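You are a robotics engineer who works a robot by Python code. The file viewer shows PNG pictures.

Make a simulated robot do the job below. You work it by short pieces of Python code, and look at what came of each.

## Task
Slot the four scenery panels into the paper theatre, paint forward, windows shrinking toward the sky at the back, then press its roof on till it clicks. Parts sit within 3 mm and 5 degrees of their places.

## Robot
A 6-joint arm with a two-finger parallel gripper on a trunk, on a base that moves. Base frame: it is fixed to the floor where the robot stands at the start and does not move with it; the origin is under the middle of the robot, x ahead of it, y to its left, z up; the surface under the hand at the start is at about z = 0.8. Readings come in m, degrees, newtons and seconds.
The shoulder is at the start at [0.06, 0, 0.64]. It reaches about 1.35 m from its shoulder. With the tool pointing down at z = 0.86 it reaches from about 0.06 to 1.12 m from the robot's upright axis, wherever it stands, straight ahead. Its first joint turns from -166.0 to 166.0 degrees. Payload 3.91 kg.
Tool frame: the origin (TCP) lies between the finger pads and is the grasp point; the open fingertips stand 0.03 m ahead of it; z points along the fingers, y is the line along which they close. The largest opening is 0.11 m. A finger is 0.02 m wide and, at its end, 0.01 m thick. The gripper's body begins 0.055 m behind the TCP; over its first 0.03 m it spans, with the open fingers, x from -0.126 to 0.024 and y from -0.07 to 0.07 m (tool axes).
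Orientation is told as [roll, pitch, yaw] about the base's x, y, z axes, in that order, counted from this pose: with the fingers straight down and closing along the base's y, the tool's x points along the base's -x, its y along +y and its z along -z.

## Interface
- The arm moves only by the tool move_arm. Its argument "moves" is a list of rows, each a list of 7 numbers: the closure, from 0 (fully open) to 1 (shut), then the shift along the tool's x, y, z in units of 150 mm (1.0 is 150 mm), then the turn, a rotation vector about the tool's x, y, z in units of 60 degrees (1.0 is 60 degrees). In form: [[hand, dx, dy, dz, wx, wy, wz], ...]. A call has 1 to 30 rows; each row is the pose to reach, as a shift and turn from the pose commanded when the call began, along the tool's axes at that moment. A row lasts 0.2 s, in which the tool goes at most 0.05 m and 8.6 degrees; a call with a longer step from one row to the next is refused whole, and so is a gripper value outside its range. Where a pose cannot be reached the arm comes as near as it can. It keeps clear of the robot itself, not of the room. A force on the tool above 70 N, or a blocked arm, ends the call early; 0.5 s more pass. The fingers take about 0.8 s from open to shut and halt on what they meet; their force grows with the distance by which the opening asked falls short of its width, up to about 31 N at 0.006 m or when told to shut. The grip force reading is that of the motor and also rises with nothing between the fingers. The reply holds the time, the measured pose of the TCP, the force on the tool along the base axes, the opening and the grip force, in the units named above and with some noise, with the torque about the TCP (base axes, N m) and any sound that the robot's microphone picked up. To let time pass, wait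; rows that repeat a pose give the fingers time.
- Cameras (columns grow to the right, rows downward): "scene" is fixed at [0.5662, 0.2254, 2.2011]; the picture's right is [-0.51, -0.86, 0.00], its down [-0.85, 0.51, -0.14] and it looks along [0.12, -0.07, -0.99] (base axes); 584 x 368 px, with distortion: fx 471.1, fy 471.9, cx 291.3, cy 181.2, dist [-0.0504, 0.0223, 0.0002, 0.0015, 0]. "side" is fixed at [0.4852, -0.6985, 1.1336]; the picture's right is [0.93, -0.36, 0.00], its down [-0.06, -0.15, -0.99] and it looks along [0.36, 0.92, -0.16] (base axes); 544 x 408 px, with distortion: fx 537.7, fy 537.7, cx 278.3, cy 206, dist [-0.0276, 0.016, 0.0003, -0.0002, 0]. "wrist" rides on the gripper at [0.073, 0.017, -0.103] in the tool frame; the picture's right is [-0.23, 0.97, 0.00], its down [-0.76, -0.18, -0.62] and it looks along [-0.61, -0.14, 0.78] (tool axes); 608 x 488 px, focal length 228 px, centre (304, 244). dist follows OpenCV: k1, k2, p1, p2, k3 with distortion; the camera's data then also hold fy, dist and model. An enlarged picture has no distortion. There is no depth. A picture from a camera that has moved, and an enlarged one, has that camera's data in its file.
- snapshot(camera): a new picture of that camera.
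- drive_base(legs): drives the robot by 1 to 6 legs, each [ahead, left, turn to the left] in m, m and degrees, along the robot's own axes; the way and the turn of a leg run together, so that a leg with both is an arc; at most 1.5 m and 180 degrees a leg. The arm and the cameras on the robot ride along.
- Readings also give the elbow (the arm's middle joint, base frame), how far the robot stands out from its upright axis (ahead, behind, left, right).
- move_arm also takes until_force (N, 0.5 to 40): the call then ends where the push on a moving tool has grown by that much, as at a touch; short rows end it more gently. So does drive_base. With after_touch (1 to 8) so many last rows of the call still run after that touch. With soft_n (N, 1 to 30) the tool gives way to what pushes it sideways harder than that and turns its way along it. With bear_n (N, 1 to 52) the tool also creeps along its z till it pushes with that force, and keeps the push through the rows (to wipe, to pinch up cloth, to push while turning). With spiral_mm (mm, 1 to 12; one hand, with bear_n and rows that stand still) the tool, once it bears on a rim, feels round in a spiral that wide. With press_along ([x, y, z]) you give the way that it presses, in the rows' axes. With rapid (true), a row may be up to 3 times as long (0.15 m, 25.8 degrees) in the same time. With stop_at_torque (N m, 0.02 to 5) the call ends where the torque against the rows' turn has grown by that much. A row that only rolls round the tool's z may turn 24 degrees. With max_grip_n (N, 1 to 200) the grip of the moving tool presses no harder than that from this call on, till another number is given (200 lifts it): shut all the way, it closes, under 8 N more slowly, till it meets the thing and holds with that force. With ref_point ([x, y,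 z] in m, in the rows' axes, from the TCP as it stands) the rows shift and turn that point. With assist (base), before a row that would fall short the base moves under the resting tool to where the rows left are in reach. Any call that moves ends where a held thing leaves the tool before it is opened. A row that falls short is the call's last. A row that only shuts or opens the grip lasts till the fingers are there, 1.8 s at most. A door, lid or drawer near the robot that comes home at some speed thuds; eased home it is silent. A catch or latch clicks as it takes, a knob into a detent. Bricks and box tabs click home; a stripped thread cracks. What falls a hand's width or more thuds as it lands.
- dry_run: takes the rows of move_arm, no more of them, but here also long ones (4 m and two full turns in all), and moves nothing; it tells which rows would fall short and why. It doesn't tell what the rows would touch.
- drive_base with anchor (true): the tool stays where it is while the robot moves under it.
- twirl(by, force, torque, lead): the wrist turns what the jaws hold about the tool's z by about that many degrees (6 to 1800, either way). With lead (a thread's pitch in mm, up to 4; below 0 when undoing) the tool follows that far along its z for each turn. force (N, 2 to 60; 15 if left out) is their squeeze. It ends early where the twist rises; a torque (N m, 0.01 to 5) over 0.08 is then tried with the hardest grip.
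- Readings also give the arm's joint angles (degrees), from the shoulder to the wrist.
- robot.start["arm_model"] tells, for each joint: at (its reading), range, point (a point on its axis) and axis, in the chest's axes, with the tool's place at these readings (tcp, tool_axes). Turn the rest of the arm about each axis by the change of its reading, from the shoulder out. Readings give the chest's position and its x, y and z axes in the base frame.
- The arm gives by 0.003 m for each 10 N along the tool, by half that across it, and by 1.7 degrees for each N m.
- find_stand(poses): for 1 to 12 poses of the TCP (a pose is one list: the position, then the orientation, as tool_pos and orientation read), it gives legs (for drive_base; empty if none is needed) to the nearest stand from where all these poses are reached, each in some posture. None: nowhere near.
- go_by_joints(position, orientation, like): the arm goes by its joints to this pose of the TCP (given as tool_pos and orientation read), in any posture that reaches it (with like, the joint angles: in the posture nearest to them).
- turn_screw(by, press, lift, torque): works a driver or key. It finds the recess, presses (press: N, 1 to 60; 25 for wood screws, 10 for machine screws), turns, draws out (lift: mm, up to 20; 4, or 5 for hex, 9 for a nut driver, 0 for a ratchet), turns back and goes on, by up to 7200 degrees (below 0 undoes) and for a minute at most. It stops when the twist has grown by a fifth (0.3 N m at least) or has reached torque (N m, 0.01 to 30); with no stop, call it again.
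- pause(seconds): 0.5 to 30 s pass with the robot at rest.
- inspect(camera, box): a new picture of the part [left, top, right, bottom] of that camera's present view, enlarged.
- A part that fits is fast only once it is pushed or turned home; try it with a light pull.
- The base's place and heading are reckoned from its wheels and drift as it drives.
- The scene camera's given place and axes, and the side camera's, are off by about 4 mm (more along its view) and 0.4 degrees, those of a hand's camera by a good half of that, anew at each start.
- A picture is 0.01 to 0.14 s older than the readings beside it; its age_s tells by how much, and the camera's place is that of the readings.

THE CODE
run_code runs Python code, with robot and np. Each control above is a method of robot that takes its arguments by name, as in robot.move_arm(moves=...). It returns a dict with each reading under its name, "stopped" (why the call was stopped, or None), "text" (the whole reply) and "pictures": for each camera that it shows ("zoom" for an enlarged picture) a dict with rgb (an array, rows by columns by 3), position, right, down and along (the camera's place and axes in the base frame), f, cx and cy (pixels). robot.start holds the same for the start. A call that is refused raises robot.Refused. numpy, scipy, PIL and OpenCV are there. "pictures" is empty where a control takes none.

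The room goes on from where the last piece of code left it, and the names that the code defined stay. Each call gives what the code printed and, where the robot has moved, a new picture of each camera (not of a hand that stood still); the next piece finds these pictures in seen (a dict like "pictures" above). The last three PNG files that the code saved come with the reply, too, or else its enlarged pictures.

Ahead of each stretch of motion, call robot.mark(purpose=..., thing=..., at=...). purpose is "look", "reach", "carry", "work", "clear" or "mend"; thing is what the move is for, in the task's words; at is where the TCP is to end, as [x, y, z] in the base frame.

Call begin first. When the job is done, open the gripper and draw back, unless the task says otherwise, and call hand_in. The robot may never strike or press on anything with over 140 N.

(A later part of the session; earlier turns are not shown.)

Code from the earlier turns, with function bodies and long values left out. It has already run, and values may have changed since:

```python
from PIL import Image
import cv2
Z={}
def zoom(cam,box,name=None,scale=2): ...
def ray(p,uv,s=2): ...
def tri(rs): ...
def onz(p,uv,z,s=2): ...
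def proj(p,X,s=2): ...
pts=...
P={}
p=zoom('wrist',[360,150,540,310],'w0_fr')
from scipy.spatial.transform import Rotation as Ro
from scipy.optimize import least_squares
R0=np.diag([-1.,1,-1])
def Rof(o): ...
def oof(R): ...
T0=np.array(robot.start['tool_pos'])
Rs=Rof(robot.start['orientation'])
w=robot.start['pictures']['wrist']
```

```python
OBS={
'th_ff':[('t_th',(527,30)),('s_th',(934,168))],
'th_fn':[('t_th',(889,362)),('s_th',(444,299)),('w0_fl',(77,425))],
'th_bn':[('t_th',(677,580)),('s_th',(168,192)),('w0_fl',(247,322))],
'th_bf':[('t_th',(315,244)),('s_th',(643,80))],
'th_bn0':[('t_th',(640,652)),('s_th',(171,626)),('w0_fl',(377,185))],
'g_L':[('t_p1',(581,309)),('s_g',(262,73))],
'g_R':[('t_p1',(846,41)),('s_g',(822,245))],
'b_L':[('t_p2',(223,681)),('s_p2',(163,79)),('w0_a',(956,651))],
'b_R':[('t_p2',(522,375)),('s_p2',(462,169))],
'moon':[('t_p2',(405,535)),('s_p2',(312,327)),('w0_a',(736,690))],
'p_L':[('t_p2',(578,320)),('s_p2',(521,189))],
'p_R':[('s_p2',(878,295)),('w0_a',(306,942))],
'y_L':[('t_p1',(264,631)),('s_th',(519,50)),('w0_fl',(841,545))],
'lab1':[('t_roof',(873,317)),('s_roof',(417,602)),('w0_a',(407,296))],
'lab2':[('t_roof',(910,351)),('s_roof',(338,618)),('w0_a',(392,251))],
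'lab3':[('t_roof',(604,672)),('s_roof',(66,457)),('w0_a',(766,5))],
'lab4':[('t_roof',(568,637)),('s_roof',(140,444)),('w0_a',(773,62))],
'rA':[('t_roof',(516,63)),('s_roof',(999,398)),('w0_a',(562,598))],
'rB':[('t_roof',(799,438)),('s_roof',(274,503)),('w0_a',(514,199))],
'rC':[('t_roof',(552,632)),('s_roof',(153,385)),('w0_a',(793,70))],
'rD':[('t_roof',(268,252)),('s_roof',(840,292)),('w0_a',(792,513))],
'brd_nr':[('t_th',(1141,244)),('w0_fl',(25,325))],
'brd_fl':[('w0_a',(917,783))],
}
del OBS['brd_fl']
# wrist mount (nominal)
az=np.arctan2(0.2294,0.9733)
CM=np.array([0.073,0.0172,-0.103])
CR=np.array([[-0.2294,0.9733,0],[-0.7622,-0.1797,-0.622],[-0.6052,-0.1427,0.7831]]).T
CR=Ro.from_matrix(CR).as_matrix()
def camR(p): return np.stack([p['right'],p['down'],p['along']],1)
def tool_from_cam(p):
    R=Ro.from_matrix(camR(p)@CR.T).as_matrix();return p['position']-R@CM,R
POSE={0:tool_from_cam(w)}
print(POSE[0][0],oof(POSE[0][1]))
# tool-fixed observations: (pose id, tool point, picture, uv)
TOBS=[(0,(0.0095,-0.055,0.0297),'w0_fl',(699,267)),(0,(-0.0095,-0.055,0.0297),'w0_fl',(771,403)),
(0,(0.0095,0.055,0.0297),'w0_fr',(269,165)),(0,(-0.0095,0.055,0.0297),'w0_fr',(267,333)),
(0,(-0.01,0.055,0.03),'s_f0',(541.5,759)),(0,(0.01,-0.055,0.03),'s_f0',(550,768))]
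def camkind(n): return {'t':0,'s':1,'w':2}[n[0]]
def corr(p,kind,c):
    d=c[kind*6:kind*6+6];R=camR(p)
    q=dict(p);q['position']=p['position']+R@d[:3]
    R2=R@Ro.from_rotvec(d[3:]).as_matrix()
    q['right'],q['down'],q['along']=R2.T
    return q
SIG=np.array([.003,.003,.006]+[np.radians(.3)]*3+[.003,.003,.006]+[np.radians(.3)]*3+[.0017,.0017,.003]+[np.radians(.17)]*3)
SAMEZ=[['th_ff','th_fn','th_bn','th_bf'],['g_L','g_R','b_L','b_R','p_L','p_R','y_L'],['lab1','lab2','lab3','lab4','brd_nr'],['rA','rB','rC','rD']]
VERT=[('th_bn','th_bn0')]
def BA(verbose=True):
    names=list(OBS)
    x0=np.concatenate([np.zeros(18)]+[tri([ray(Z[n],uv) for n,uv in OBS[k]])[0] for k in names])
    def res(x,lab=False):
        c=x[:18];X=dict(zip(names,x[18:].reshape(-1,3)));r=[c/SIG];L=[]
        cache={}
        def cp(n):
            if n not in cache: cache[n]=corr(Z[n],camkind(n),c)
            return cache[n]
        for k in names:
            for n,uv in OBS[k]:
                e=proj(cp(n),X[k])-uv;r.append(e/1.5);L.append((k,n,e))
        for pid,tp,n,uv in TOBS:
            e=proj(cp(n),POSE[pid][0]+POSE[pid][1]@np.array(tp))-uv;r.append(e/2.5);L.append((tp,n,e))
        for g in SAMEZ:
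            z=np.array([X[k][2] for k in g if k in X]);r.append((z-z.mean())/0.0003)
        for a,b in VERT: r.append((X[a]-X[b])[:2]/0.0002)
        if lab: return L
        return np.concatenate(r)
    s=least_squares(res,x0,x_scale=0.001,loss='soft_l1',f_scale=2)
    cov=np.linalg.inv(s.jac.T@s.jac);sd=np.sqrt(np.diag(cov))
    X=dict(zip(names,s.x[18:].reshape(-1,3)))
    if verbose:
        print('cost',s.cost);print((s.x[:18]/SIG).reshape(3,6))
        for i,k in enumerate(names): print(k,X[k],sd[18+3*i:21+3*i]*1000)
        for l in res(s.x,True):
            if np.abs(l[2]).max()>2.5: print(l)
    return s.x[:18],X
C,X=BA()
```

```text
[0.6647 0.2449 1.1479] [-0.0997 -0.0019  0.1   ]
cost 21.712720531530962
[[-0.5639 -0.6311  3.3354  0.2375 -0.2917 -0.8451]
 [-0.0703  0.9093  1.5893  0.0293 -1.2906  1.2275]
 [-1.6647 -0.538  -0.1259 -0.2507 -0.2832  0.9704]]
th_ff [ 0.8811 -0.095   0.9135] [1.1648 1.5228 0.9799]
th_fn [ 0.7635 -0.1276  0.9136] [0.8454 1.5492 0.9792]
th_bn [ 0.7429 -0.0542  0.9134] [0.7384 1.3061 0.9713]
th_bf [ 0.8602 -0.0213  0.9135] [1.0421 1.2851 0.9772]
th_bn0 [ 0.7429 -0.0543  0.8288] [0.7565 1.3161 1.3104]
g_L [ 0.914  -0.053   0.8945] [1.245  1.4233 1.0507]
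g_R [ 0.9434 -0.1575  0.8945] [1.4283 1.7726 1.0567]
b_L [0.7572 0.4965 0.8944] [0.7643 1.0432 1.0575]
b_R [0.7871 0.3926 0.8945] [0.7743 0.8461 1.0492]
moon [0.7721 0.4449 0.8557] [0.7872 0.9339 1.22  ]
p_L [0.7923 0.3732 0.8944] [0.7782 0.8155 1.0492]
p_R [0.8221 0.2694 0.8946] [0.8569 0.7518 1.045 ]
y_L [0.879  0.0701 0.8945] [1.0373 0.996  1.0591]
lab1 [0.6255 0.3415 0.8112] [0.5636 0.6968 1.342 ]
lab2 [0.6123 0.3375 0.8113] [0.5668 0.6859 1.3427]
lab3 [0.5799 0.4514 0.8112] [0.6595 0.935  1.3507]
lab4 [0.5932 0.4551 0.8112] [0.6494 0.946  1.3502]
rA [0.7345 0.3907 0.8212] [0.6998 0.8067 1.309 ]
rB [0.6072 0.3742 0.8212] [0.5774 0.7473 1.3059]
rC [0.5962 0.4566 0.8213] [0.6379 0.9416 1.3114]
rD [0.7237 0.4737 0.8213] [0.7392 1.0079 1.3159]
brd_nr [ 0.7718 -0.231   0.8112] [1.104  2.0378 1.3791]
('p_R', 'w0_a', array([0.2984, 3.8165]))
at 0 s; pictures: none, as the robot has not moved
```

```python
from PIL import ImageDraw
def thframe(X):
    c=(X['th_ff']+X['th_fn']+X['th_bn']+X['th_bf'])/4
    u=(X['th_ff']-X['th_fn']+X['th_bf']-X['th_bn'])/2;v=(X['th_bf']-X['th_ff']+X['th_bn']-X['th_fn'])/2
    yaw=(np.arctan2(u[1],u[0])*2.5+np.arctan2(-v[0],v[1]))/3.5
    return c,yaw,np.linalg.norm(u),np.linalg.norm(v)
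c,yaw,W,D=thframe(X);print(c,np.degrees(yaw),W,D)
def rect(p,c,U,V,ru,rv,ppm=8,grid=5,name=None,gain=1.0):
    us=np.arange(ru[0],ru[1],1/ppm)+.5/ppm;vs=np.arange(rv[1],rv[0],-1/ppm)-.5/ppm
    G=c+us[None,:,None]*U/1000+vs[:,None,None]*V/1000
    uv=proj(p,G,1)-0.5
    im=cv2.remap(p['rgb'],uv[...,0].astype('f4'),uv[...,1].astype('f4'),cv2.INTER_CUBIC)
    raw=im.copy()
    im=Image.fromarray(np.clip(im*gain,0,255).astype('u1'));d=ImageDraw.Draw(im)
    if grid:
      for u in range(int(np.ceil(ru[0]/grid))*grid,int(ru[1])+1,grid):
        x=(u-ru[0])*ppm;d.text((x+2,0),str(u),fill=(255,255,255))
        for v in range(int(np.ceil(rv[0]/grid))*grid,int(rv[1])+1,grid):
            y=(rv[1]-v)*ppm;d.line([x-2,y,x+2,y],fill=(0,255,255));d.line([x,y-2,x,y+2],fill=(0,255,255))
      for v in range(int(np.ceil(rv[0]/grid))*grid,int(rv[1])+1,grid): d.text((0,(rv[1]-v)*ppm),str(v),fill=(255,255,255))
    if name: im.save(name+'.png')
    return raw,us,vs,im
U=np.array([np.cos(yaw),np.sin(yaw),0]);V=np.array([-np.sin(yaw),np.cos(yaw),0]);EZ=np.array([0,0,1.])
def CZ(n): return corr(Z[n],camkind(n),C)
_=rect(CZ('t_th'),c,U,V,(-70,70),(-45,45),9,name='r1',gain=1.6)
_=rect(CZ('s_th'),c+U*0.0505,-V,EZ,(-45,45),(-95,10),10,name='r2',gain=2)
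for a,b in(('g_L','g_R'),('b_L','b_R'),('p_L','p_R'),('rA','rB'),('rD','rC'),('rD','rA')):
    d=X[a]-X[b];print(a,np.linalg.norm(d),np.degrees(np.arctan2(d[1],d[0])))
gc=(X['g_L']+X['g_R'])/2
_=rect(CZ('s_g'),gc,-V,EZ,(-60,60),(-90,10),9,name='r3',gain=1.5)
```

```text
[ 0.8119 -0.0745  0.9135] 15.618040120713955 0.12196361189683842 0.07642308901235008
g_L 0.10848684787180142 105.71945196626532
b_L 0.10808858680071798 106.06090574965882
p_L 0.10798508484500711 106.01352308616319
rA 0.1283951416091656 7.389783788536919
rD 0.128609929472306 7.667994211424761
rD 0.08370807144121414 97.42575474468966
at 0 s; pictures: r1.png, r2.png, r3.png
```

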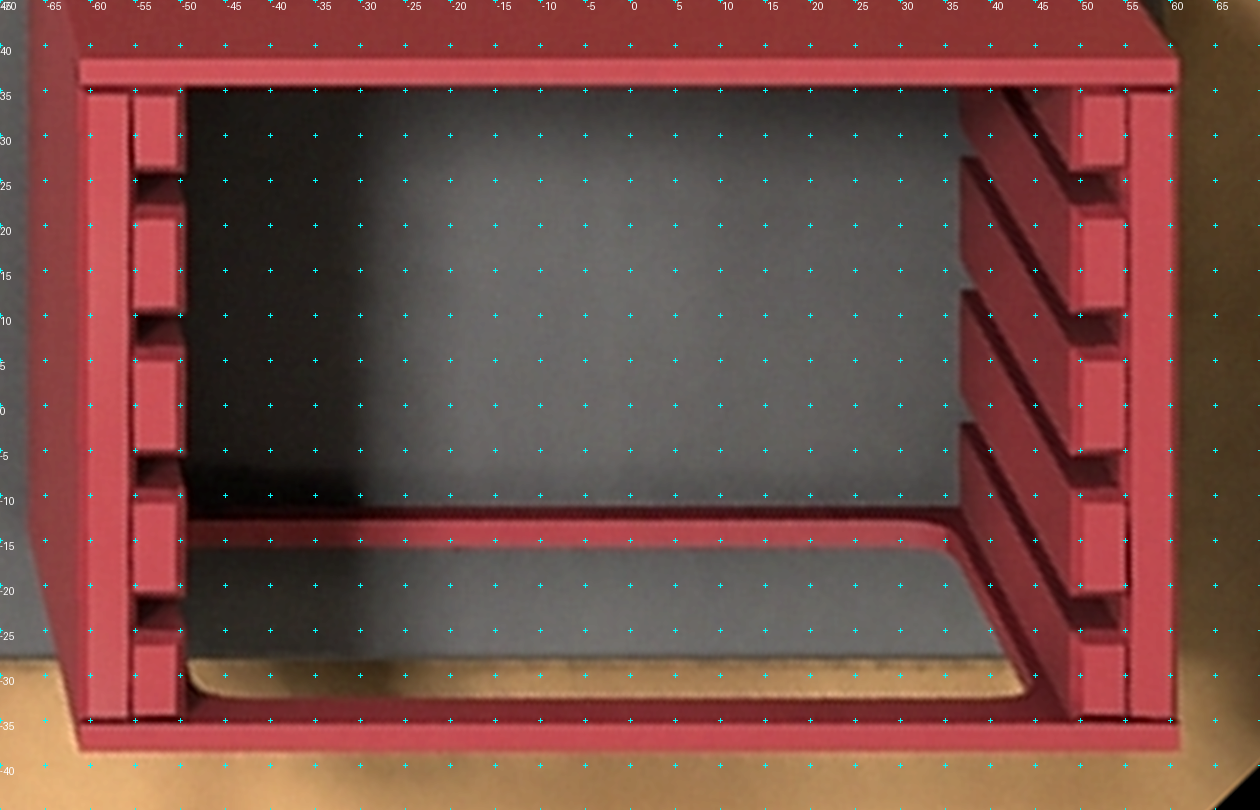

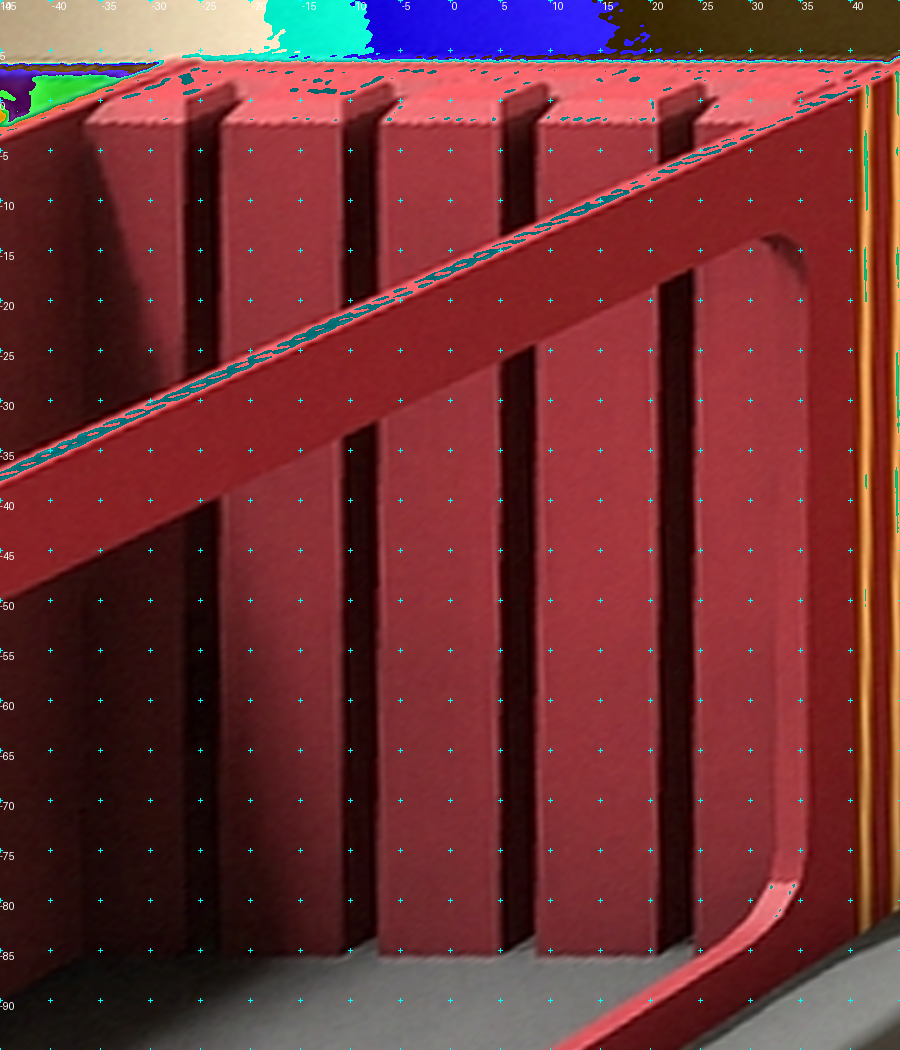

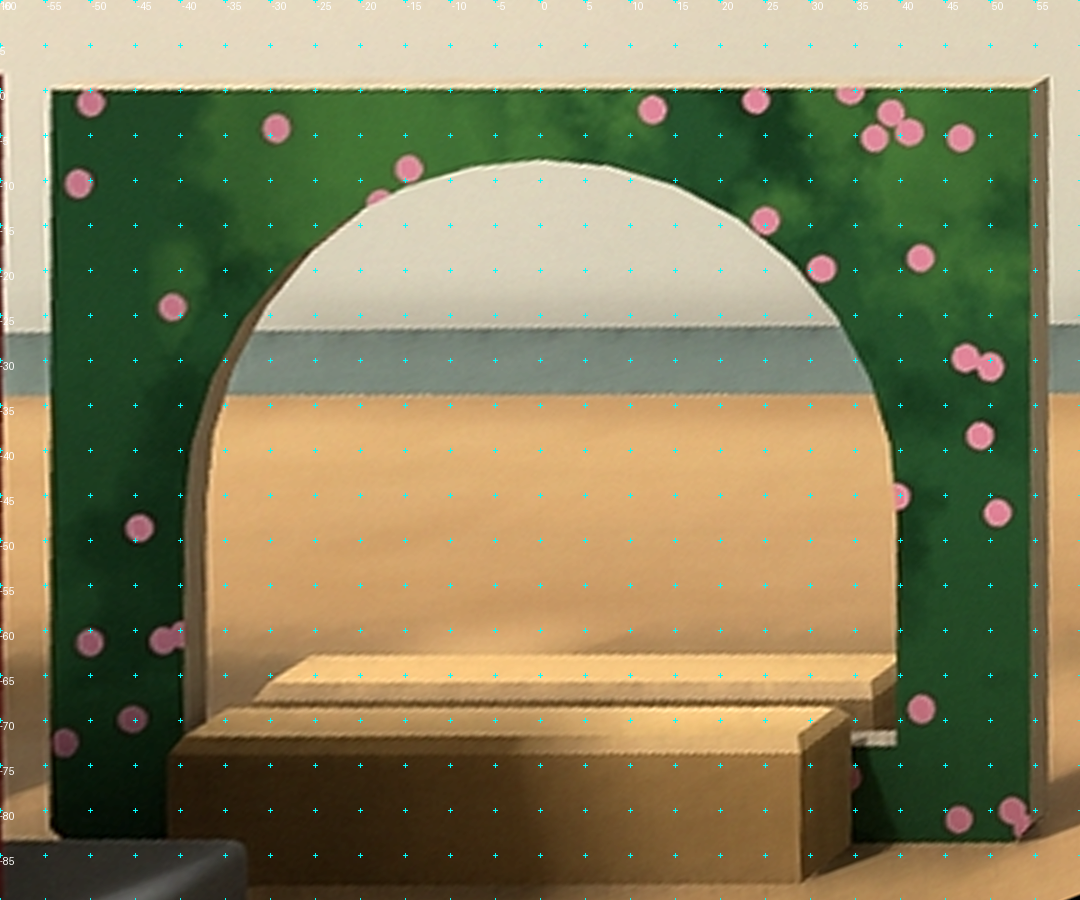

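```python
sc=robot.start['pictures']['scene']
for uv in[(270,0),(0,280)]:
    q=onz(CZ('t_p2'),uv,0.80);print('wall',q,(q-X['b_L'])@U)
print('sign',tri([ray(sc,(162,261),1),ray(robot.start['pictures']['side'],(168,164),1)]))
from scipy.spatial.transform import Slerp
from scipy.interpolate import CubicSpline, PchipInterpolator
S={'p':POSE[0][0].copy(),'R':Rof([0,0,0]),'g':0.0}
LOG=[]
def clos(gap): return float(np.clip(1-gap/0.11,0,1))
def rows_from(poses):
    rows=[]
    for p,R,g in poses:
        d=S['R'].T@(p-S['p'])/0.15;wv=np.degrees(Ro.from_matrix(S['R'].T@R).as_rotvec())/60
        rows.append([float(g)]+[float(a) for a in d]+[float(a) for a in wv])
    return rows
def plan(ctrl,R=None,g=None,step=0.04,astep=7.5,rspan=(0,1),gspan=(0,0.7),nmin=2,rad=0.04):
    """rounded polyline from the commanded pose through ctrl, eased at both ends"""
    pts=[S['p']]+[np.array(q,float) for q in ctrl];R=S['R'] if R is None else R;g=S['g'] if g is None else g
    L=[pts[0]]
    for i in range(1,len(pts)-1):
        a,b,c_=pts[i-1],pts[i],pts[i+1];la,lc=np.linalg.norm(a-b),np.linalg.norm(c_-b)
        A=b+(a-b)/la*min(rad,la*.5);B=b+(c_-b)/lc*min(rad,lc*.5)
        L+=[(1-t)**2*A+2*t*(1-t)*b+t*t*B for t in np.linspace(0,1,15)]
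    L.append(pts[-1]);L=np.array(L);s=np.r_[0,np.cumsum(np.linalg.norm(np.diff(L,axis=0),axis=1)+1e-9)]
    sl=Slerp([0,1],Ro.from_matrix([S['R'],R]))
    for n in range(nmin,31):
        t=(np.arange(n)+.5)/n;vel=np.minimum(1,np.minimum(t,1-t)/0.2+0.1);f=np.cumsum(vel)/vel.sum()
        ps=np.stack([np.interp(f*s[-1],s,L[:,k]) for k in range(3)],1)
        fr=np.clip((f-rspan[0])/(rspan[1]-rspan[0]),0,1);fg=np.clip((f-gspan[0])/(gspan[1]-gspan[0]),0,1)
        ang=np.degrees(Ro.from_matrix(S['R'].T@R).magnitude())
        if np.diff(np.r_[0,f]).max()*s[-1]<=step and np.diff(np.r_[0,fr]).max()*ang<=astep: break
    return [(ps[i],sl(fr[i]).as_matrix(),S['g']+(g-S['g'])*fg[i]) for i in range(n)]
def run(poses,**kw):
    r=robot.move_arm(moves=rows_from(poses),**kw)
    if r['stopped'] is None: S['p'],S['R'],S['g']=poses[-1][0].copy(),poses[-1][1].copy(),poses[-1][2]
    else: S['p']=np.array(r['tool_pos']);print('STOPPED',r['stopped'])
    LOG.append((dict(S),r))
    print('cmd',S['p'],oof(S['R']),'| meas',r['tool_pos'],r['orientation'],'F',r['wrist_force'],'M',r['moment'],'gap',r['finger_gap'],r['finger_force'])
    extra=[l for l in r['text'].split('\n') if l.split(':')[0] not in ('time','tool_pos','orientation','wrist_force','moment','finger_gap','finger_force','joint angles','elbow','robot x, y, heading','stands out','chest position','chest axes')]
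    if extra: print(extra)
    if 'wrist' in r['pictures']:
        a,b=tool_from_cam(r['pictures']['wrist']);print('   from cam',a,oof(b))
    return r
bc=(X['b_L']+X['b_R'])/2+U*0.0014
tgt=bc+EZ*(0.03+0.03)
ps=plan([tgt+EZ*0.05,tgt],Rof([0,0,15.9-90]),clos(0.03),rspan=(0,.9))
print(len(ps),tgt,robot.dry_run(moves=rows_from(ps))['text'])
```

```text
wall [0.9309 0.4151 0.8   ] 0.1453442739344164
wall [0.8997 0.5174 0.8   ] 0.14282729710755415
sign (array([0.6951, 0.5144, 1.035 ]), [np.float64(0.0037950096990171994), np.float64(0.003795009699017297)])
14 [0.7735 0.445  0.9545] every row is in reach
at 0 s; pictures: scene, wrist, side
```

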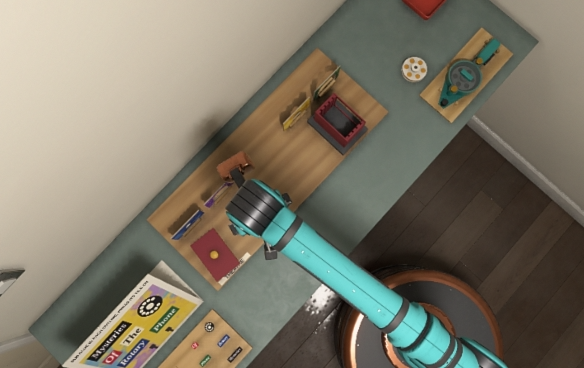

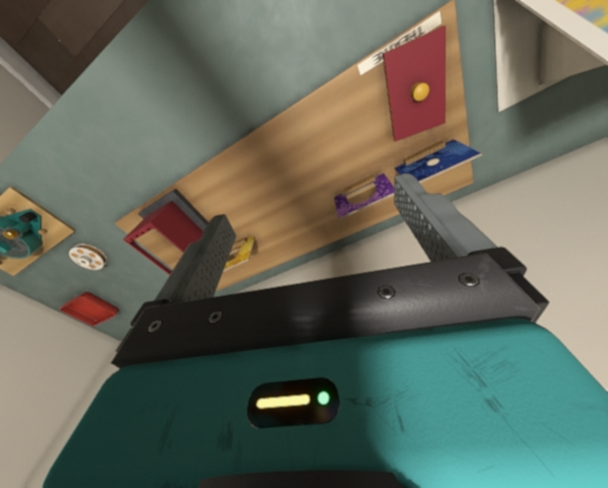

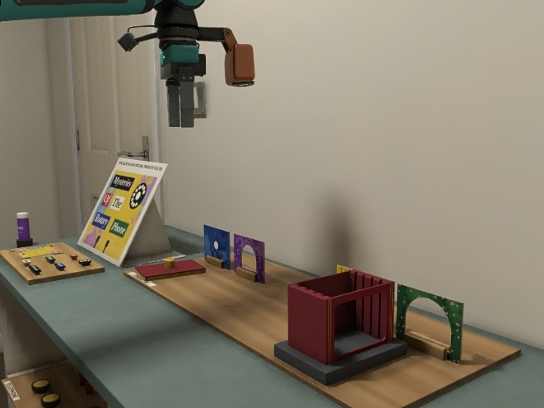

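```python
robot.mark(purpose='reach',thing='blue sky panel',at=[float(a) for a in bc+EZ*0.022])
r=run(ps)
def setpose(i,r):
    POSE[i]=tool_from_cam(r['pictures']['wrist'])
setpose(1,r)
p=zoom('wrist',[220,60,420,300],'w1_a')
p=zoom('side',[175,185,275,285],'s1_a')
p=zoom('scene',[150,170,260,270],'t1_a')
```

```text
cmd [0.7735 0.445  0.9545] [  0.    0.  -74.1] | meas [0.7714, 0.4463, 0.9552] [0.0, 0.1, -74.1] F [0.3, 0.6, 0.2] M [0.01, -0.01, -0.01] gap 0.0295 0.1
["joints allow a turn about the tool's z of: [60.0, -270.0]"]
Traceback (most recent call last):
  File "code10", line 6, in <module>
    setpose(1,r)
    ~~~~~~~^^^^^
  File "code10", line 5, in setpose
    POSE[i]=tool_from_cam(r['pictures']['wrist'])
                          ~~~~~~~~~~~~~^^^^^^^^^
KeyError: 'wrist'
at 4 s; pictures: scene, wrist, side
```

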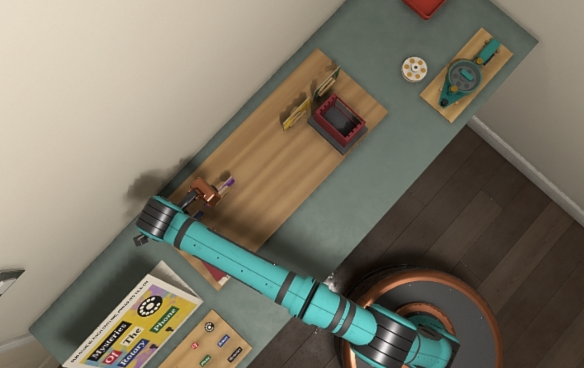

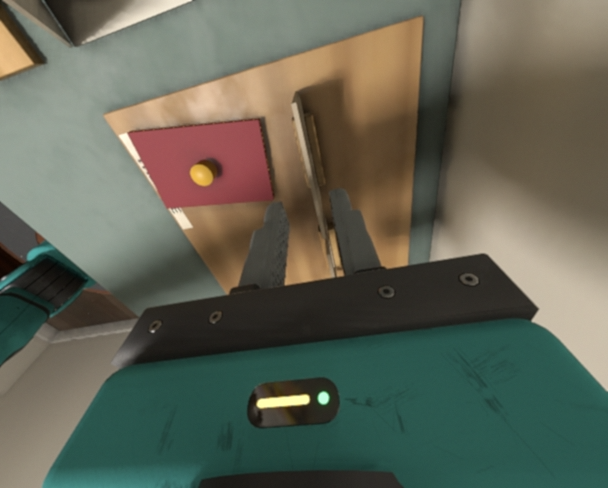

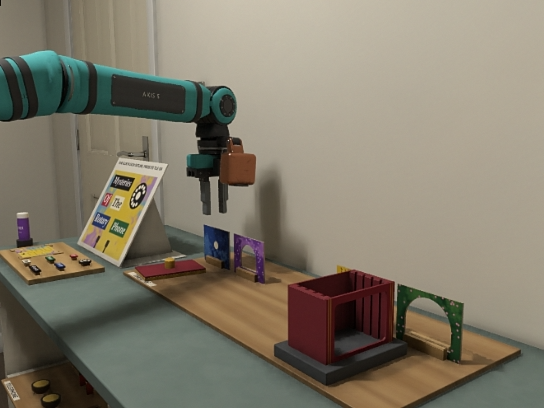

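```python
print(r['text'])
p=zoom('wrist',[230,75,400,250],'w1_a')
POSE[1]=tool_from_cam(p);print(POSE[1][0],oof(POSE[1][1]))
print(tool_from_cam(seen['wrist'])[0])
p=zoom('wrist',[95,95,285,240],'w1_b')
p=zoom('side',[172,190,263,258],'s1_a')
```

```text
time: 4.0
tool_pos: [0.7714, 0.4463, 0.9552]
orientation: [0.0, 0.1, -74.1]
wrist_force: [0.3, 0.6, 0.2]
moment: [0.01, -0.01, -0.01]
finger_gap: 0.0295
finger_force: 0.1
joint angles: [-32.0, 24.2, 0.0, 70.2, 0.1, 85.3, 106.1]
elbow: [0.3004, 0.1506, 1.1621]
joints allow a turn about the tool's z of: [60.0, -270.0]
robot x, y, heading: [-0.0011, -0.0023, 0.3]
stands out: [0.838, 0.305, 0.546, 0.305]
chest position: [0.0624, 0.0018, 0.6393]
chest axes: [[1.0, 0.0, -0.0043], [0.0, 1.0, -0.0021], [0.0043, 0.0021, 1.0]]
[0.773  0.445  0.9564] [ -0.053   -0.0019 -74.1206]
[0.773  0.445  0.9564]
at 4 s; pictures: w1_a.png, w1_b.png, s1_a.png
```

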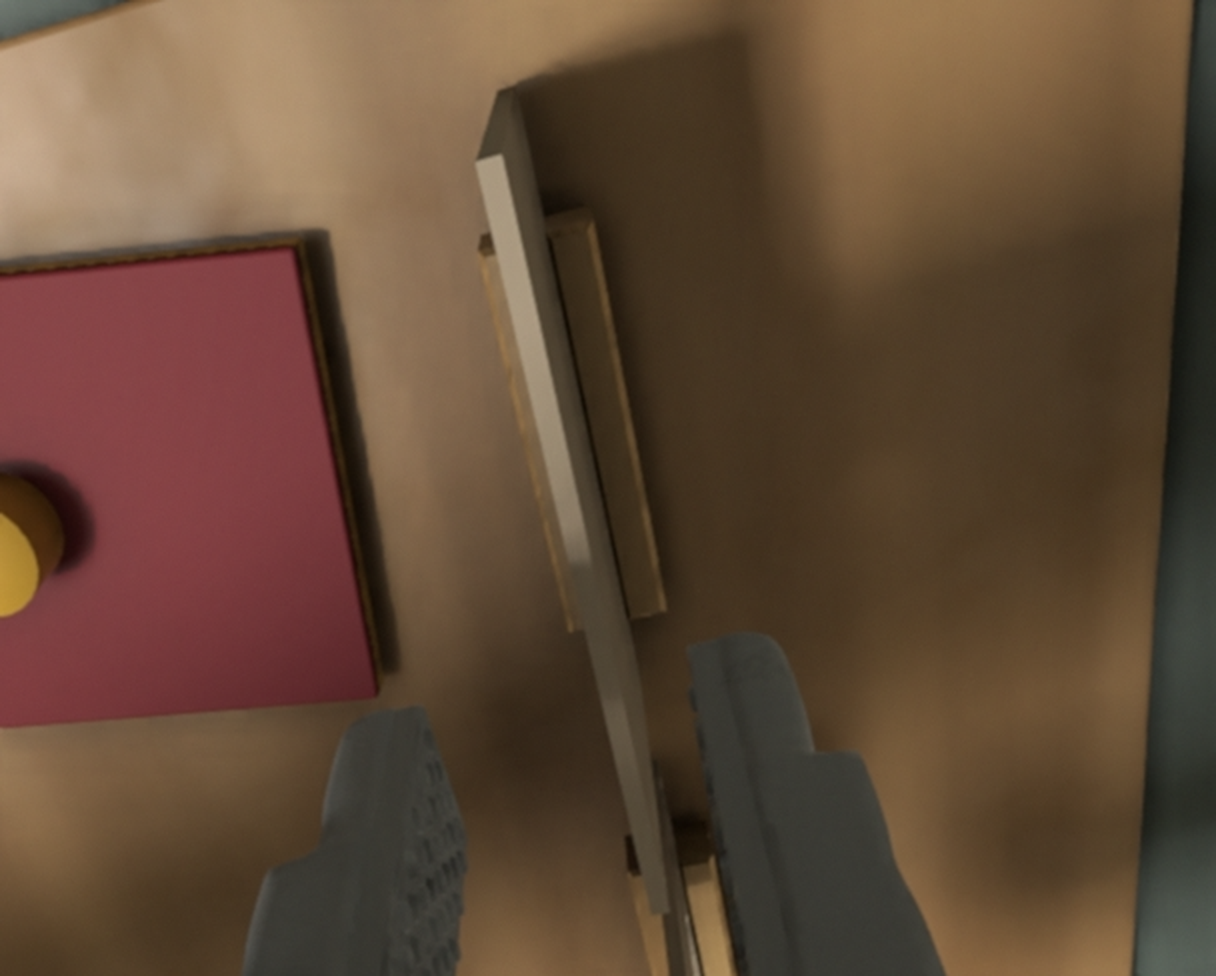

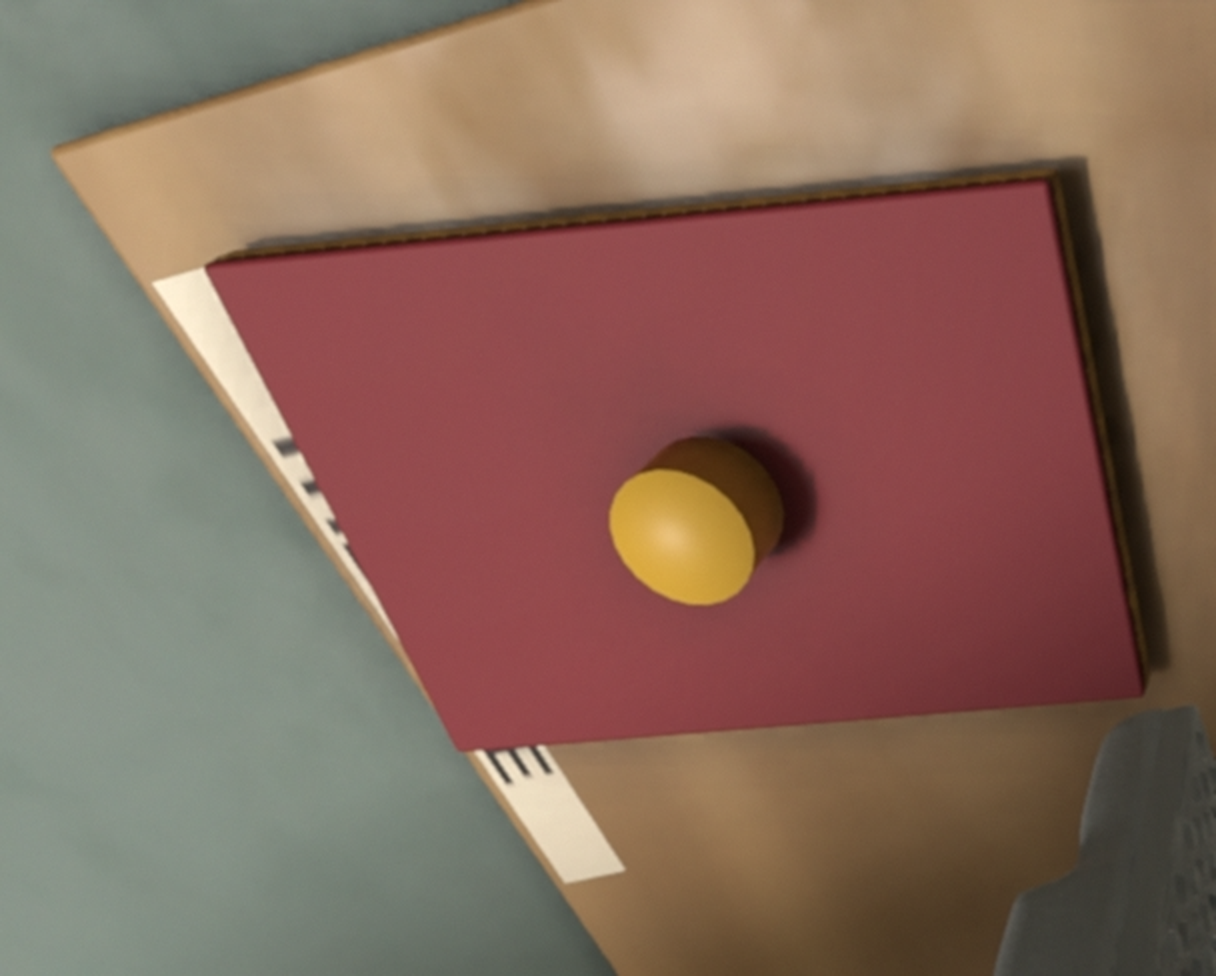

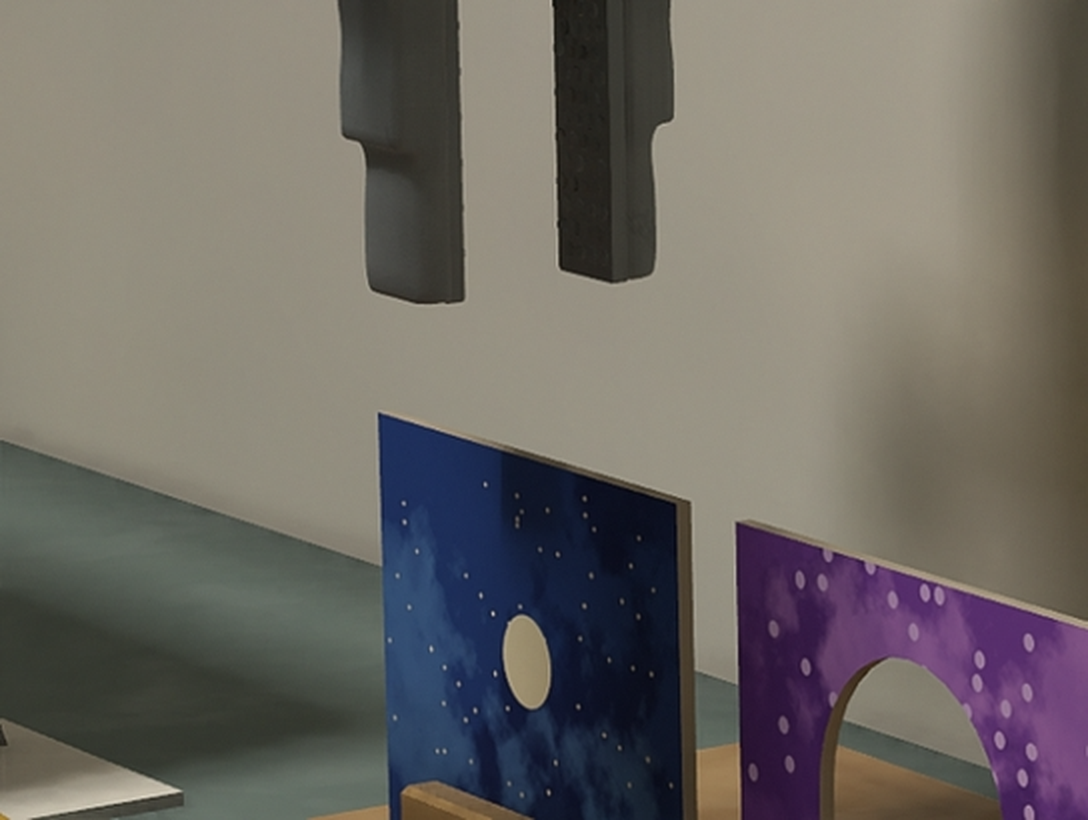

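```python
def add(n,d):
    for k,uv in d.items(): OBS.setdefault(k,[]).append((n,uv))
add('w1_a',{'b_L':(476,161),'b_R':(652,913),'b_Lb':(502,155),'b_Rb':(668,912)})
add('w1_b',{'rD':(1048,181),'rA':(1142,695),'rB':(458,751),'rC':(206,266),'lab3':(153,284),'lab2':(566,883),'lab1':(626,870)})
add('s_p2',{'b_Rb':(475,167)});add('t_p2',{'b_Lb':(215,675),'b_Rb':(514,368)})
SAMEZ[1]+=['b_Lb','b_Rb']
h=0.0148
TOBS+=[(1,(0.0095,h,0.0297),'w1_a',(689,647)),(1,(0.0095,-h,0.0297),'w1_a',(425,707)),
(1,(0.0095,h,0.0297),'s1_a',(560,270)),(1,(-0.0095,h,0.0297),'s1_a',(613,282)),(1,(-0.0095,-h,0.0297),'s1_a',(465,301))]
SIG[2]=0.012;SIG[8]=0.010
PS=np.array([.0008]*3+[np.radians(.08)]*3)
def pid_of(n): return int(n[1:].split('_')[0])
def BA(verbose=True,show=None):
    global PC
    names=[k for k in OBS if len(OBS[k])>1];pids=sorted(POSE);nP=len(pids)*6
    x0=np.concatenate([np.zeros(18+nP)]+[tri([ray(Z[n],uv) for n,uv in OBS[k]])[0] for k in names])
    def poses(x):
        return {i:(POSE[i][0]+x[18+6*j:21+6*j],Ro.from_rotvec(x[21+6*j:24+6*j]).as_matrix()@POSE[i][1]) for j,i in enumerate(pids)}
    def res(x,lab=False):
        c=x[:18];X=dict(zip(names,x[18+nP:].reshape(-1,3)));r=[c/SIG,(x[18:18+nP].reshape(-1,6)/PS).ravel()];L=[]
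        pc=poses(x);cache={}
        def cp(n):
            if n not in cache: cache[n]=CZ(n,c,pc)
            return cache[n]
        for k in names:
            for n,uv in OBS[k]:
                e=proj(cp(n),X[k])-uv;r.append(e/1.5);L.append((k,n,e))
        for pid,tp,n,uv in TOBS:
            e=proj(cp(n),pc[pid][0]+pc[pid][1]@np.array(tp))-uv;r.append(e/2.5);L.append((tp,n,e))
        for g in SAMEZ:
            z=np.array([X[k][2] for k in g if k in X]);r.append((z-z.mean())/0.0003)
        for a,b in VERT: r.append((X[a]-X[b])[:2]/0.0002)
        if lab: return L
        return np.concatenate(r)
    s=least_squares(res,x0,x_scale=0.001,loss='soft_l1',f_scale=2,max_nfev=25)
    cov=np.linalg.inv(s.jac.T@s.jac);sd=np.sqrt(np.diag(cov))
    X=dict(zip(names,s.x[18+nP:].reshape(-1,3)));PC=poses(s.x)
    if verbose:
        print('cost',s.cost);print((s.x[:18]/SIG).reshape(3,6))
        for j,i in enumerate(pids): print('pose',i,PC[i][0],oof(PC[i][1]),s.x[18+6*j:21+6*j]*1000)
        for i,k in enumerate(names):
            if show is None or k.startswith(show): print(k,X[k],sd[18+nP+3*i:21+nP+3*i]*1000)
        for l in res(s.x,True):
            if np.abs(l[2]).max()>2.5: print(l)
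    return s.x[:18],X
def CZ(n,c=None,pc=None):
    c=C if c is None else c;pc=PC if pc is None else pc
    p=Z[n]
    if n[0]=='w':
        i=pid_of(n);t,R=pc[i] if i in pc else POSE[i]
        p=dict(p);p['position']=t+R@CM;p['right'],p['down'],p['along']=(R@CR).T
    return corr(p,camkind(n),c)
C,X=BA()
def intool(i,P): return PC[i][1].T@(P-PC[i][0])
for k in('b_L','b_Lb','b_R','b_Rb'): print(k,intool(1,X[k])*1000)
```

```text
cost 35.46337212268336
[[-0.6385 -0.6714  1.6674  0.2294 -0.5713 -0.6794]
 [-0.2259  1.0369  1.1268  0.1463 -1.122   1.0762]
 [-1.7795 -0.5503 -0.1601 -0.4411 -0.0246  0.9514]]
pose 0 [0.6655 0.2462 1.1478] [-0.02   -0.0621  0.0524] [ 0.7542  1.2428 -0.1566]
pose 1 [0.7721 0.4435 0.9568] [ -0.1002   0.0181 -74.1099] [-0.9849 -1.4284  0.4225]
th_ff [ 0.8821 -0.0933  0.9133] [1.1264 1.6116 0.7817]
th_fn [ 0.7644 -0.1259  0.9133] [1.0151 1.6399 0.7817]
th_bn [ 0.7439 -0.0524  0.9131] [0.9329 1.4621 0.7792]
th_bf [ 0.8613 -0.0196  0.9133] [1.0259 1.4397 0.7788]
th_bn0 [ 0.7439 -0.0525  0.8285] [0.9433 1.4714 0.9528]
g_L [ 0.915  -0.0514  0.8944] [1.1391 1.5452 0.786 ]
g_R [ 0.9444 -0.1558  0.8944] [1.2955 1.7965 0.7925]
b_L [0.7587 0.4987 0.8942] [0.804  0.9592 0.7694]
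b_R [0.7884 0.3946 0.8943] [0.7774 0.9235 0.7675]
moon [0.7735 0.4468 0.8555] [0.8188 0.9893 0.8698]
p_L [0.7936 0.3751 0.8942] [0.7962 0.9688 0.7738]
p_R [0.8233 0.2711 0.8945] [0.8463 1.0733 0.779 ]
y_L [0.8801 0.0717 0.8944] [0.9754 1.2454 0.789 ]
lab1 [0.6269 0.3434 0.8109] [0.7993 0.9291 0.9363]
lab2 [0.6136 0.3394 0.8109] [0.8102 0.9311 0.9382]
lab3 [0.5813 0.4533 0.8109] [0.8777 0.956  0.9408]
lab4 [0.5946 0.4572 0.8108] [0.8681 0.9944 0.9482]
rA [0.7359 0.393  0.8208] [0.7785 0.9235 0.9039]
rB [0.6084 0.3761 0.8209] [0.8188 0.9234 0.9125]
rC [0.5977 0.4587 0.8209] [0.8587 0.9509 0.9132]
rD [0.7253 0.4758 0.821 ] [0.8077 0.9508 0.9065]
brd_nr [ 0.7728 -0.229   0.8108] [1.2355 2.0205 0.9821]
b_Lb [0.7615 0.4995 0.8943] [0.813  0.9615 0.8076]
b_Rb [0.791  0.3952 0.8944] [0.7796 0.925  0.7677]
('p_R', 'w0_a', array([0.37  , 3.3929]))
((0.0095, -0.055, 0.0297), 'w0_fl', array([2.934 , 0.0732]))
((0.0095, 0.0148, 0.0297), 'w1_a', array([-7.4155,  2.1982]))
((0.0095, -0.0148, 0.0297), 'w1_a', array([ 3.9661, -2.7777]))
((0.0095, 0.0148, 0.0297), 's1_a', array([-3.295 , -1.2118]))
((-0.0095, 0.0148, 0.0297), 's1_a', array([-3.2793,  0.5009]))
((-0.0095, -0.0148, 0.0297), 's1_a', array([ 3.645 , -1.0389]))
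b_L [56.7167  2.385  62.6347]
b_Lb [56.676   5.3055 62.5289]
b_R [-51.5279   2.4569  62.4989]
b_Rb [-51.6765   5.0826  62.3978]
at 4 s; pictures: none, as the robot has not moved
```

```python
TOBS=[(i,(t[0],t[1]+np.sign(t[1])*0.0006,t[2]),n,uv) for i,t,n,uv in TOBS]
C,X=BA(show=('th','b_'))
pc_=np.mean([intool(1,X[k]) for k in('b_L','b_Lb','b_R','b_Rb')],0);print(pc_*1000)
g=S['p']+S['R']@(pc_-np.array([0,0,0.023]))
robot.mark(purpose='reach',thing='blue sky panel',at=[float(a) for a in g])
ps=plan([g+EZ*0.018,g],g=clos(0.016),step=0.015,gspan=(0,1))
ps+=[(g,S['R'],1.0)]*2
r=run(ps)
p=zoom('wrist',[230,75,400,250],'w2_a');POSE[2]=tool_from_cam(p);print(POSE[2][0],oof(POSE[2][1]))
p=zoom('side',[172,205,263,273],'s2_a')
```

```text
cost 24.035974876459463
[[-0.4179 -0.8191  1.04    0.2247 -0.5131 -0.6096]
 [ 0.0526  1.1123  0.509   0.1292 -1.1124  1.1512]
 [-1.8116 -0.4235 -0.6023 -0.419   0.0308  1.0435]]
pose 0 [0.6652 0.2457 1.1483] [-0.0395 -0.0593  0.0388] [0.4944 0.7927 0.3679]
pose 1 [0.7723 0.4442 0.9563] [ -0.0763   0.0154 -74.1071] [-0.7382 -0.7706 -0.1229]
th_ff [ 0.8828 -0.096   0.9127] [1.0861 1.4885 0.7606]
th_fn [ 0.7645 -0.1288  0.9128] [0.9837 1.5153 0.7599]
th_bn [ 0.7439 -0.0548  0.9126] [0.8975 1.3382 0.7573]
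th_bf [ 0.862  -0.0218  0.9127] [0.9845 1.3197 0.7577]
th_bn0 [ 0.7439 -0.0549  0.8275] [0.9079 1.3475 0.9145]
b_L [0.7589 0.4999 0.8935] [0.7487 0.7804 0.7434]
b_R [0.7888 0.395  0.8936] [0.7209 0.7595 0.7406]
b_Lb [0.7617 0.5006 0.8936] [0.758  0.7826 0.7831]
b_Rb [0.7914 0.3956 0.8937] [0.7231 0.7632 0.7411]
('p_R', 'w0_a', array([0.341 , 3.2445]))
((0.0095, np.float64(0.0154), 0.0297), 'w1_a', array([-3.2454,  1.8942]))
[ 2.6506  3.8668 62.6546]
cmd [0.7765 0.4486 0.9148] [  0.    0.  -74.1] | meas [0.7764, 0.4478, 0.9168] [-0.2, -0.1, -74.1] F [0.4, -0.6, 0.7] M [0.02, -0.03, 0.0] gap 0.0018 31.0
['mean force: [0.35, -0.18, 0.54]', "joints allow a turn about the tool's z of: [60.0, -270.0]"]
[0.7772 0.4475 0.9169] [ -0.3     -0.1033 -73.9844]
at 6 s; pictures: scene, wrist, side, w2_a.png, s2_a.png
```

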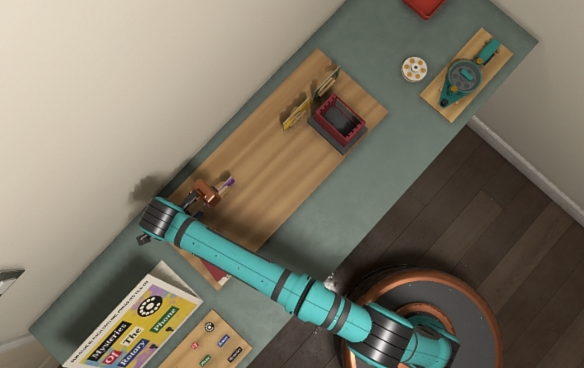

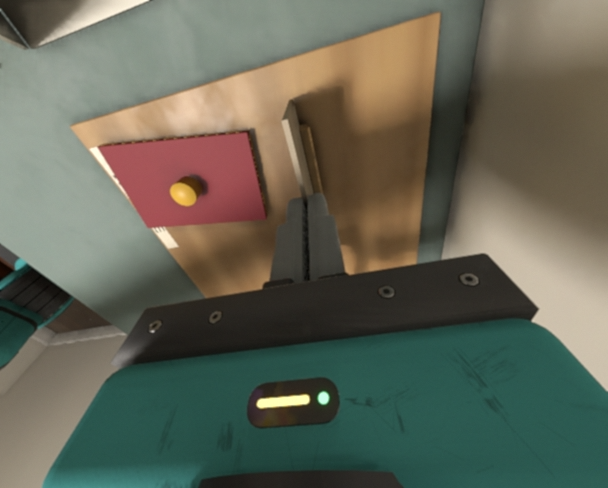

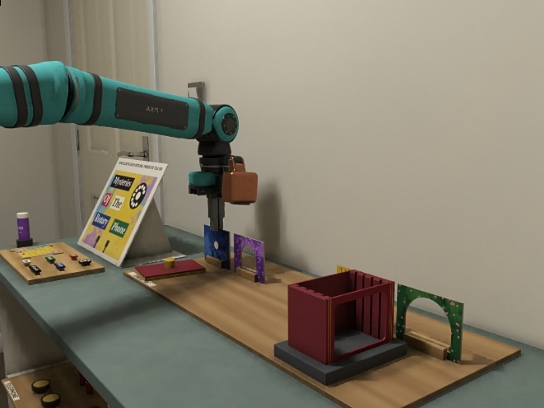

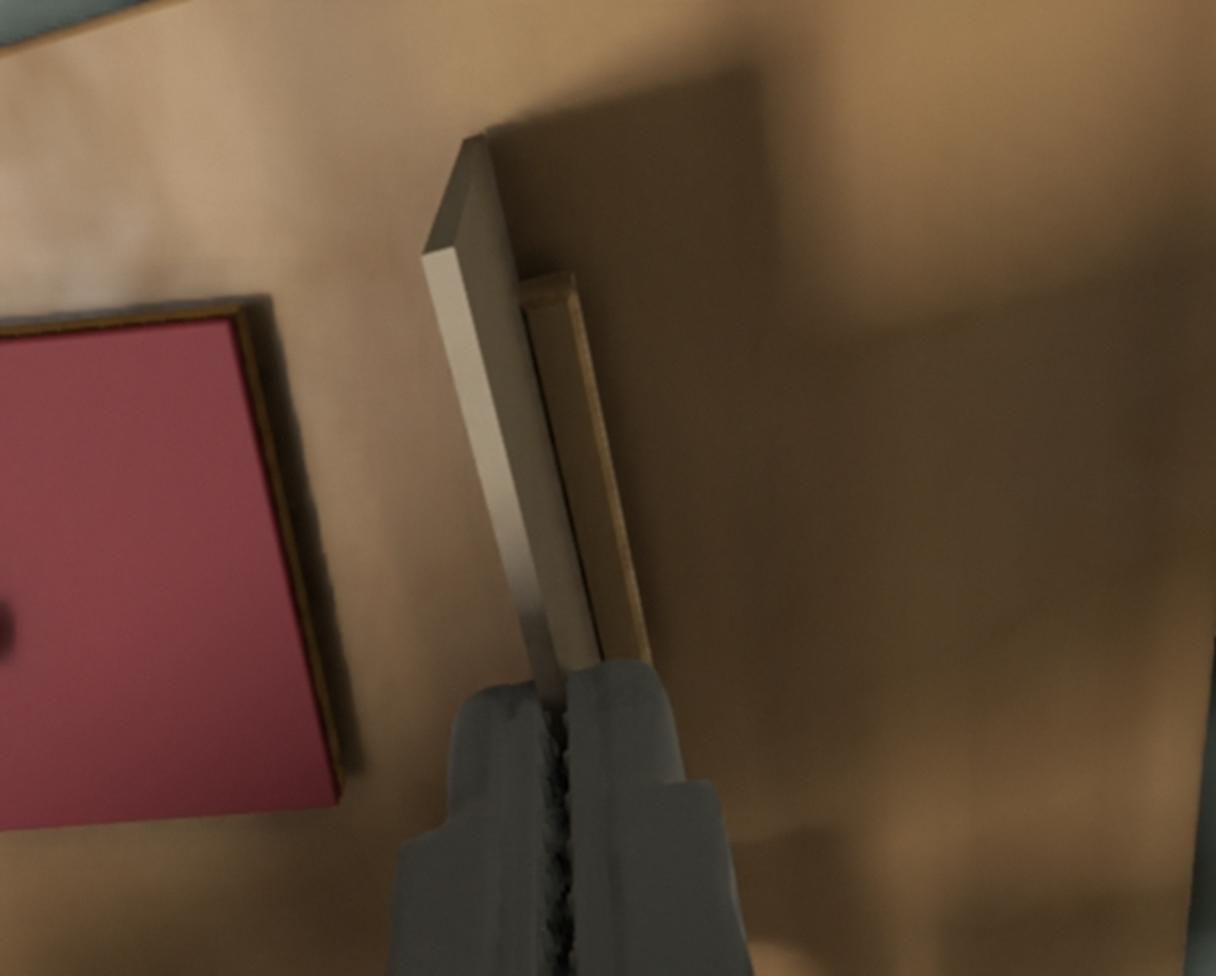

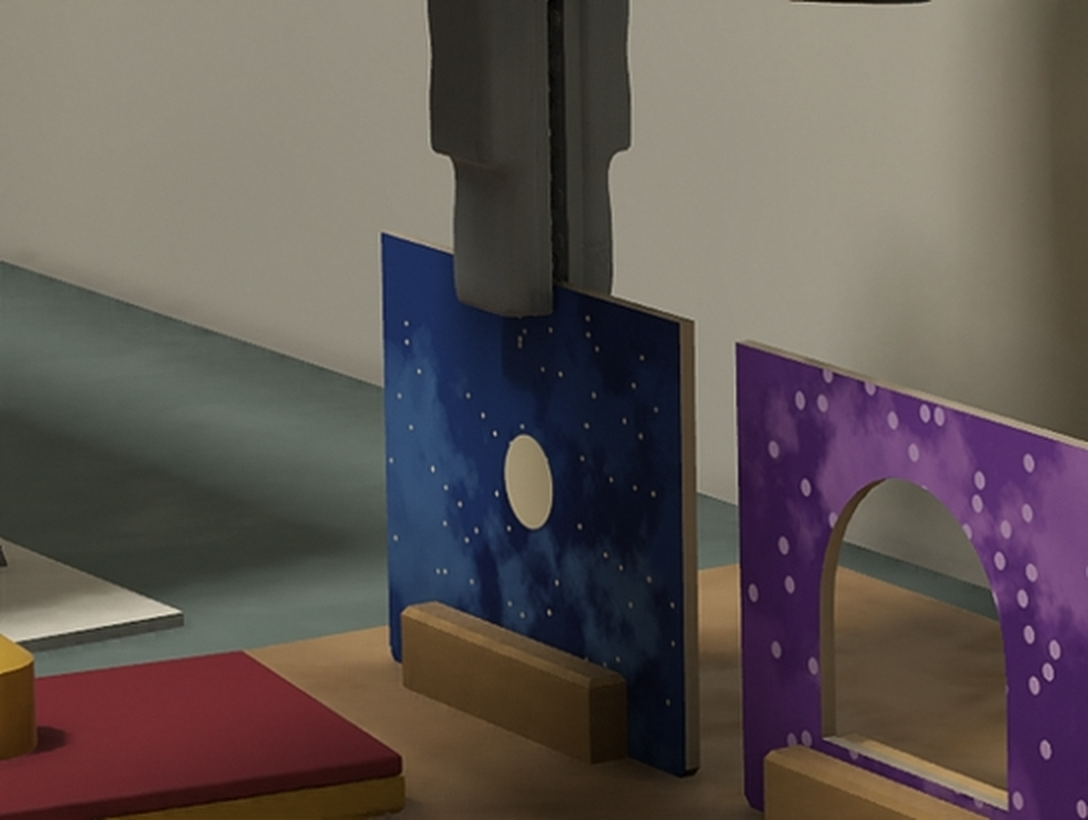

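```python
c,yaw,W,D=thframe(X);print(c,np.degrees(yaw),W,D)
U=np.array([np.cos(yaw),np.sin(yaw),0]);V=np.array([-np.sin(yaw),np.cos(yaw),0])
OFF=np.array([-0.0005,-0.0005,0.0017])
S['p']=S['p']+OFF   # bookkeeping: my commanded frame now matches the readings
slot=c+V*0.0238
robot.mark(purpose='carry',thing='blue sky panel',at=[float(a) for a in slot+EZ*0.031])
t=slot+EZ*(0.010+0.084+0.023)
a=S['p'].copy();a[2]=1.055;b=t.copy();b[2]=1.055
ps=plan([a,b,t],Rof([0,0,np.degrees(yaw)+0.1]),rspan=(0.15,0.92),step=0.045)
print(len(ps))
r=run(ps)
p=zoom('wrist',[200,70,400,290],'w3_a');POSE[3]=tool_from_cam(p);print(POSE[3][0],oof(POSE[3][1]))
p=zoom('side',[275,175,405,310],'s3_a')
p=zoom('side',[282,240,400,310],'s3_b')
```

```text
[ 0.8133 -0.0754  0.9127] 15.56261430181091 0.12273402457539073 0.07690462518691232
19
cmd [ 0.8069 -0.0524  1.0297] [ 0.      0.     15.6626] | meas [0.8067, -0.0506, 1.0307] [0.1, 0.1, 15.6] F [0.1, 0.6, -1.4] M [0.0, 0.0, -0.01] gap 0.0018 31.1
["joints allow a turn about the tool's z of: [190.0, -150.0]"]
[ 0.8061 -0.0505  1.0299] [ 0.018  -0.0601 15.7454]
at 11 s; pictures: scene, wrist, side, w3_a.png, s3_a.png, s3_b.png
```

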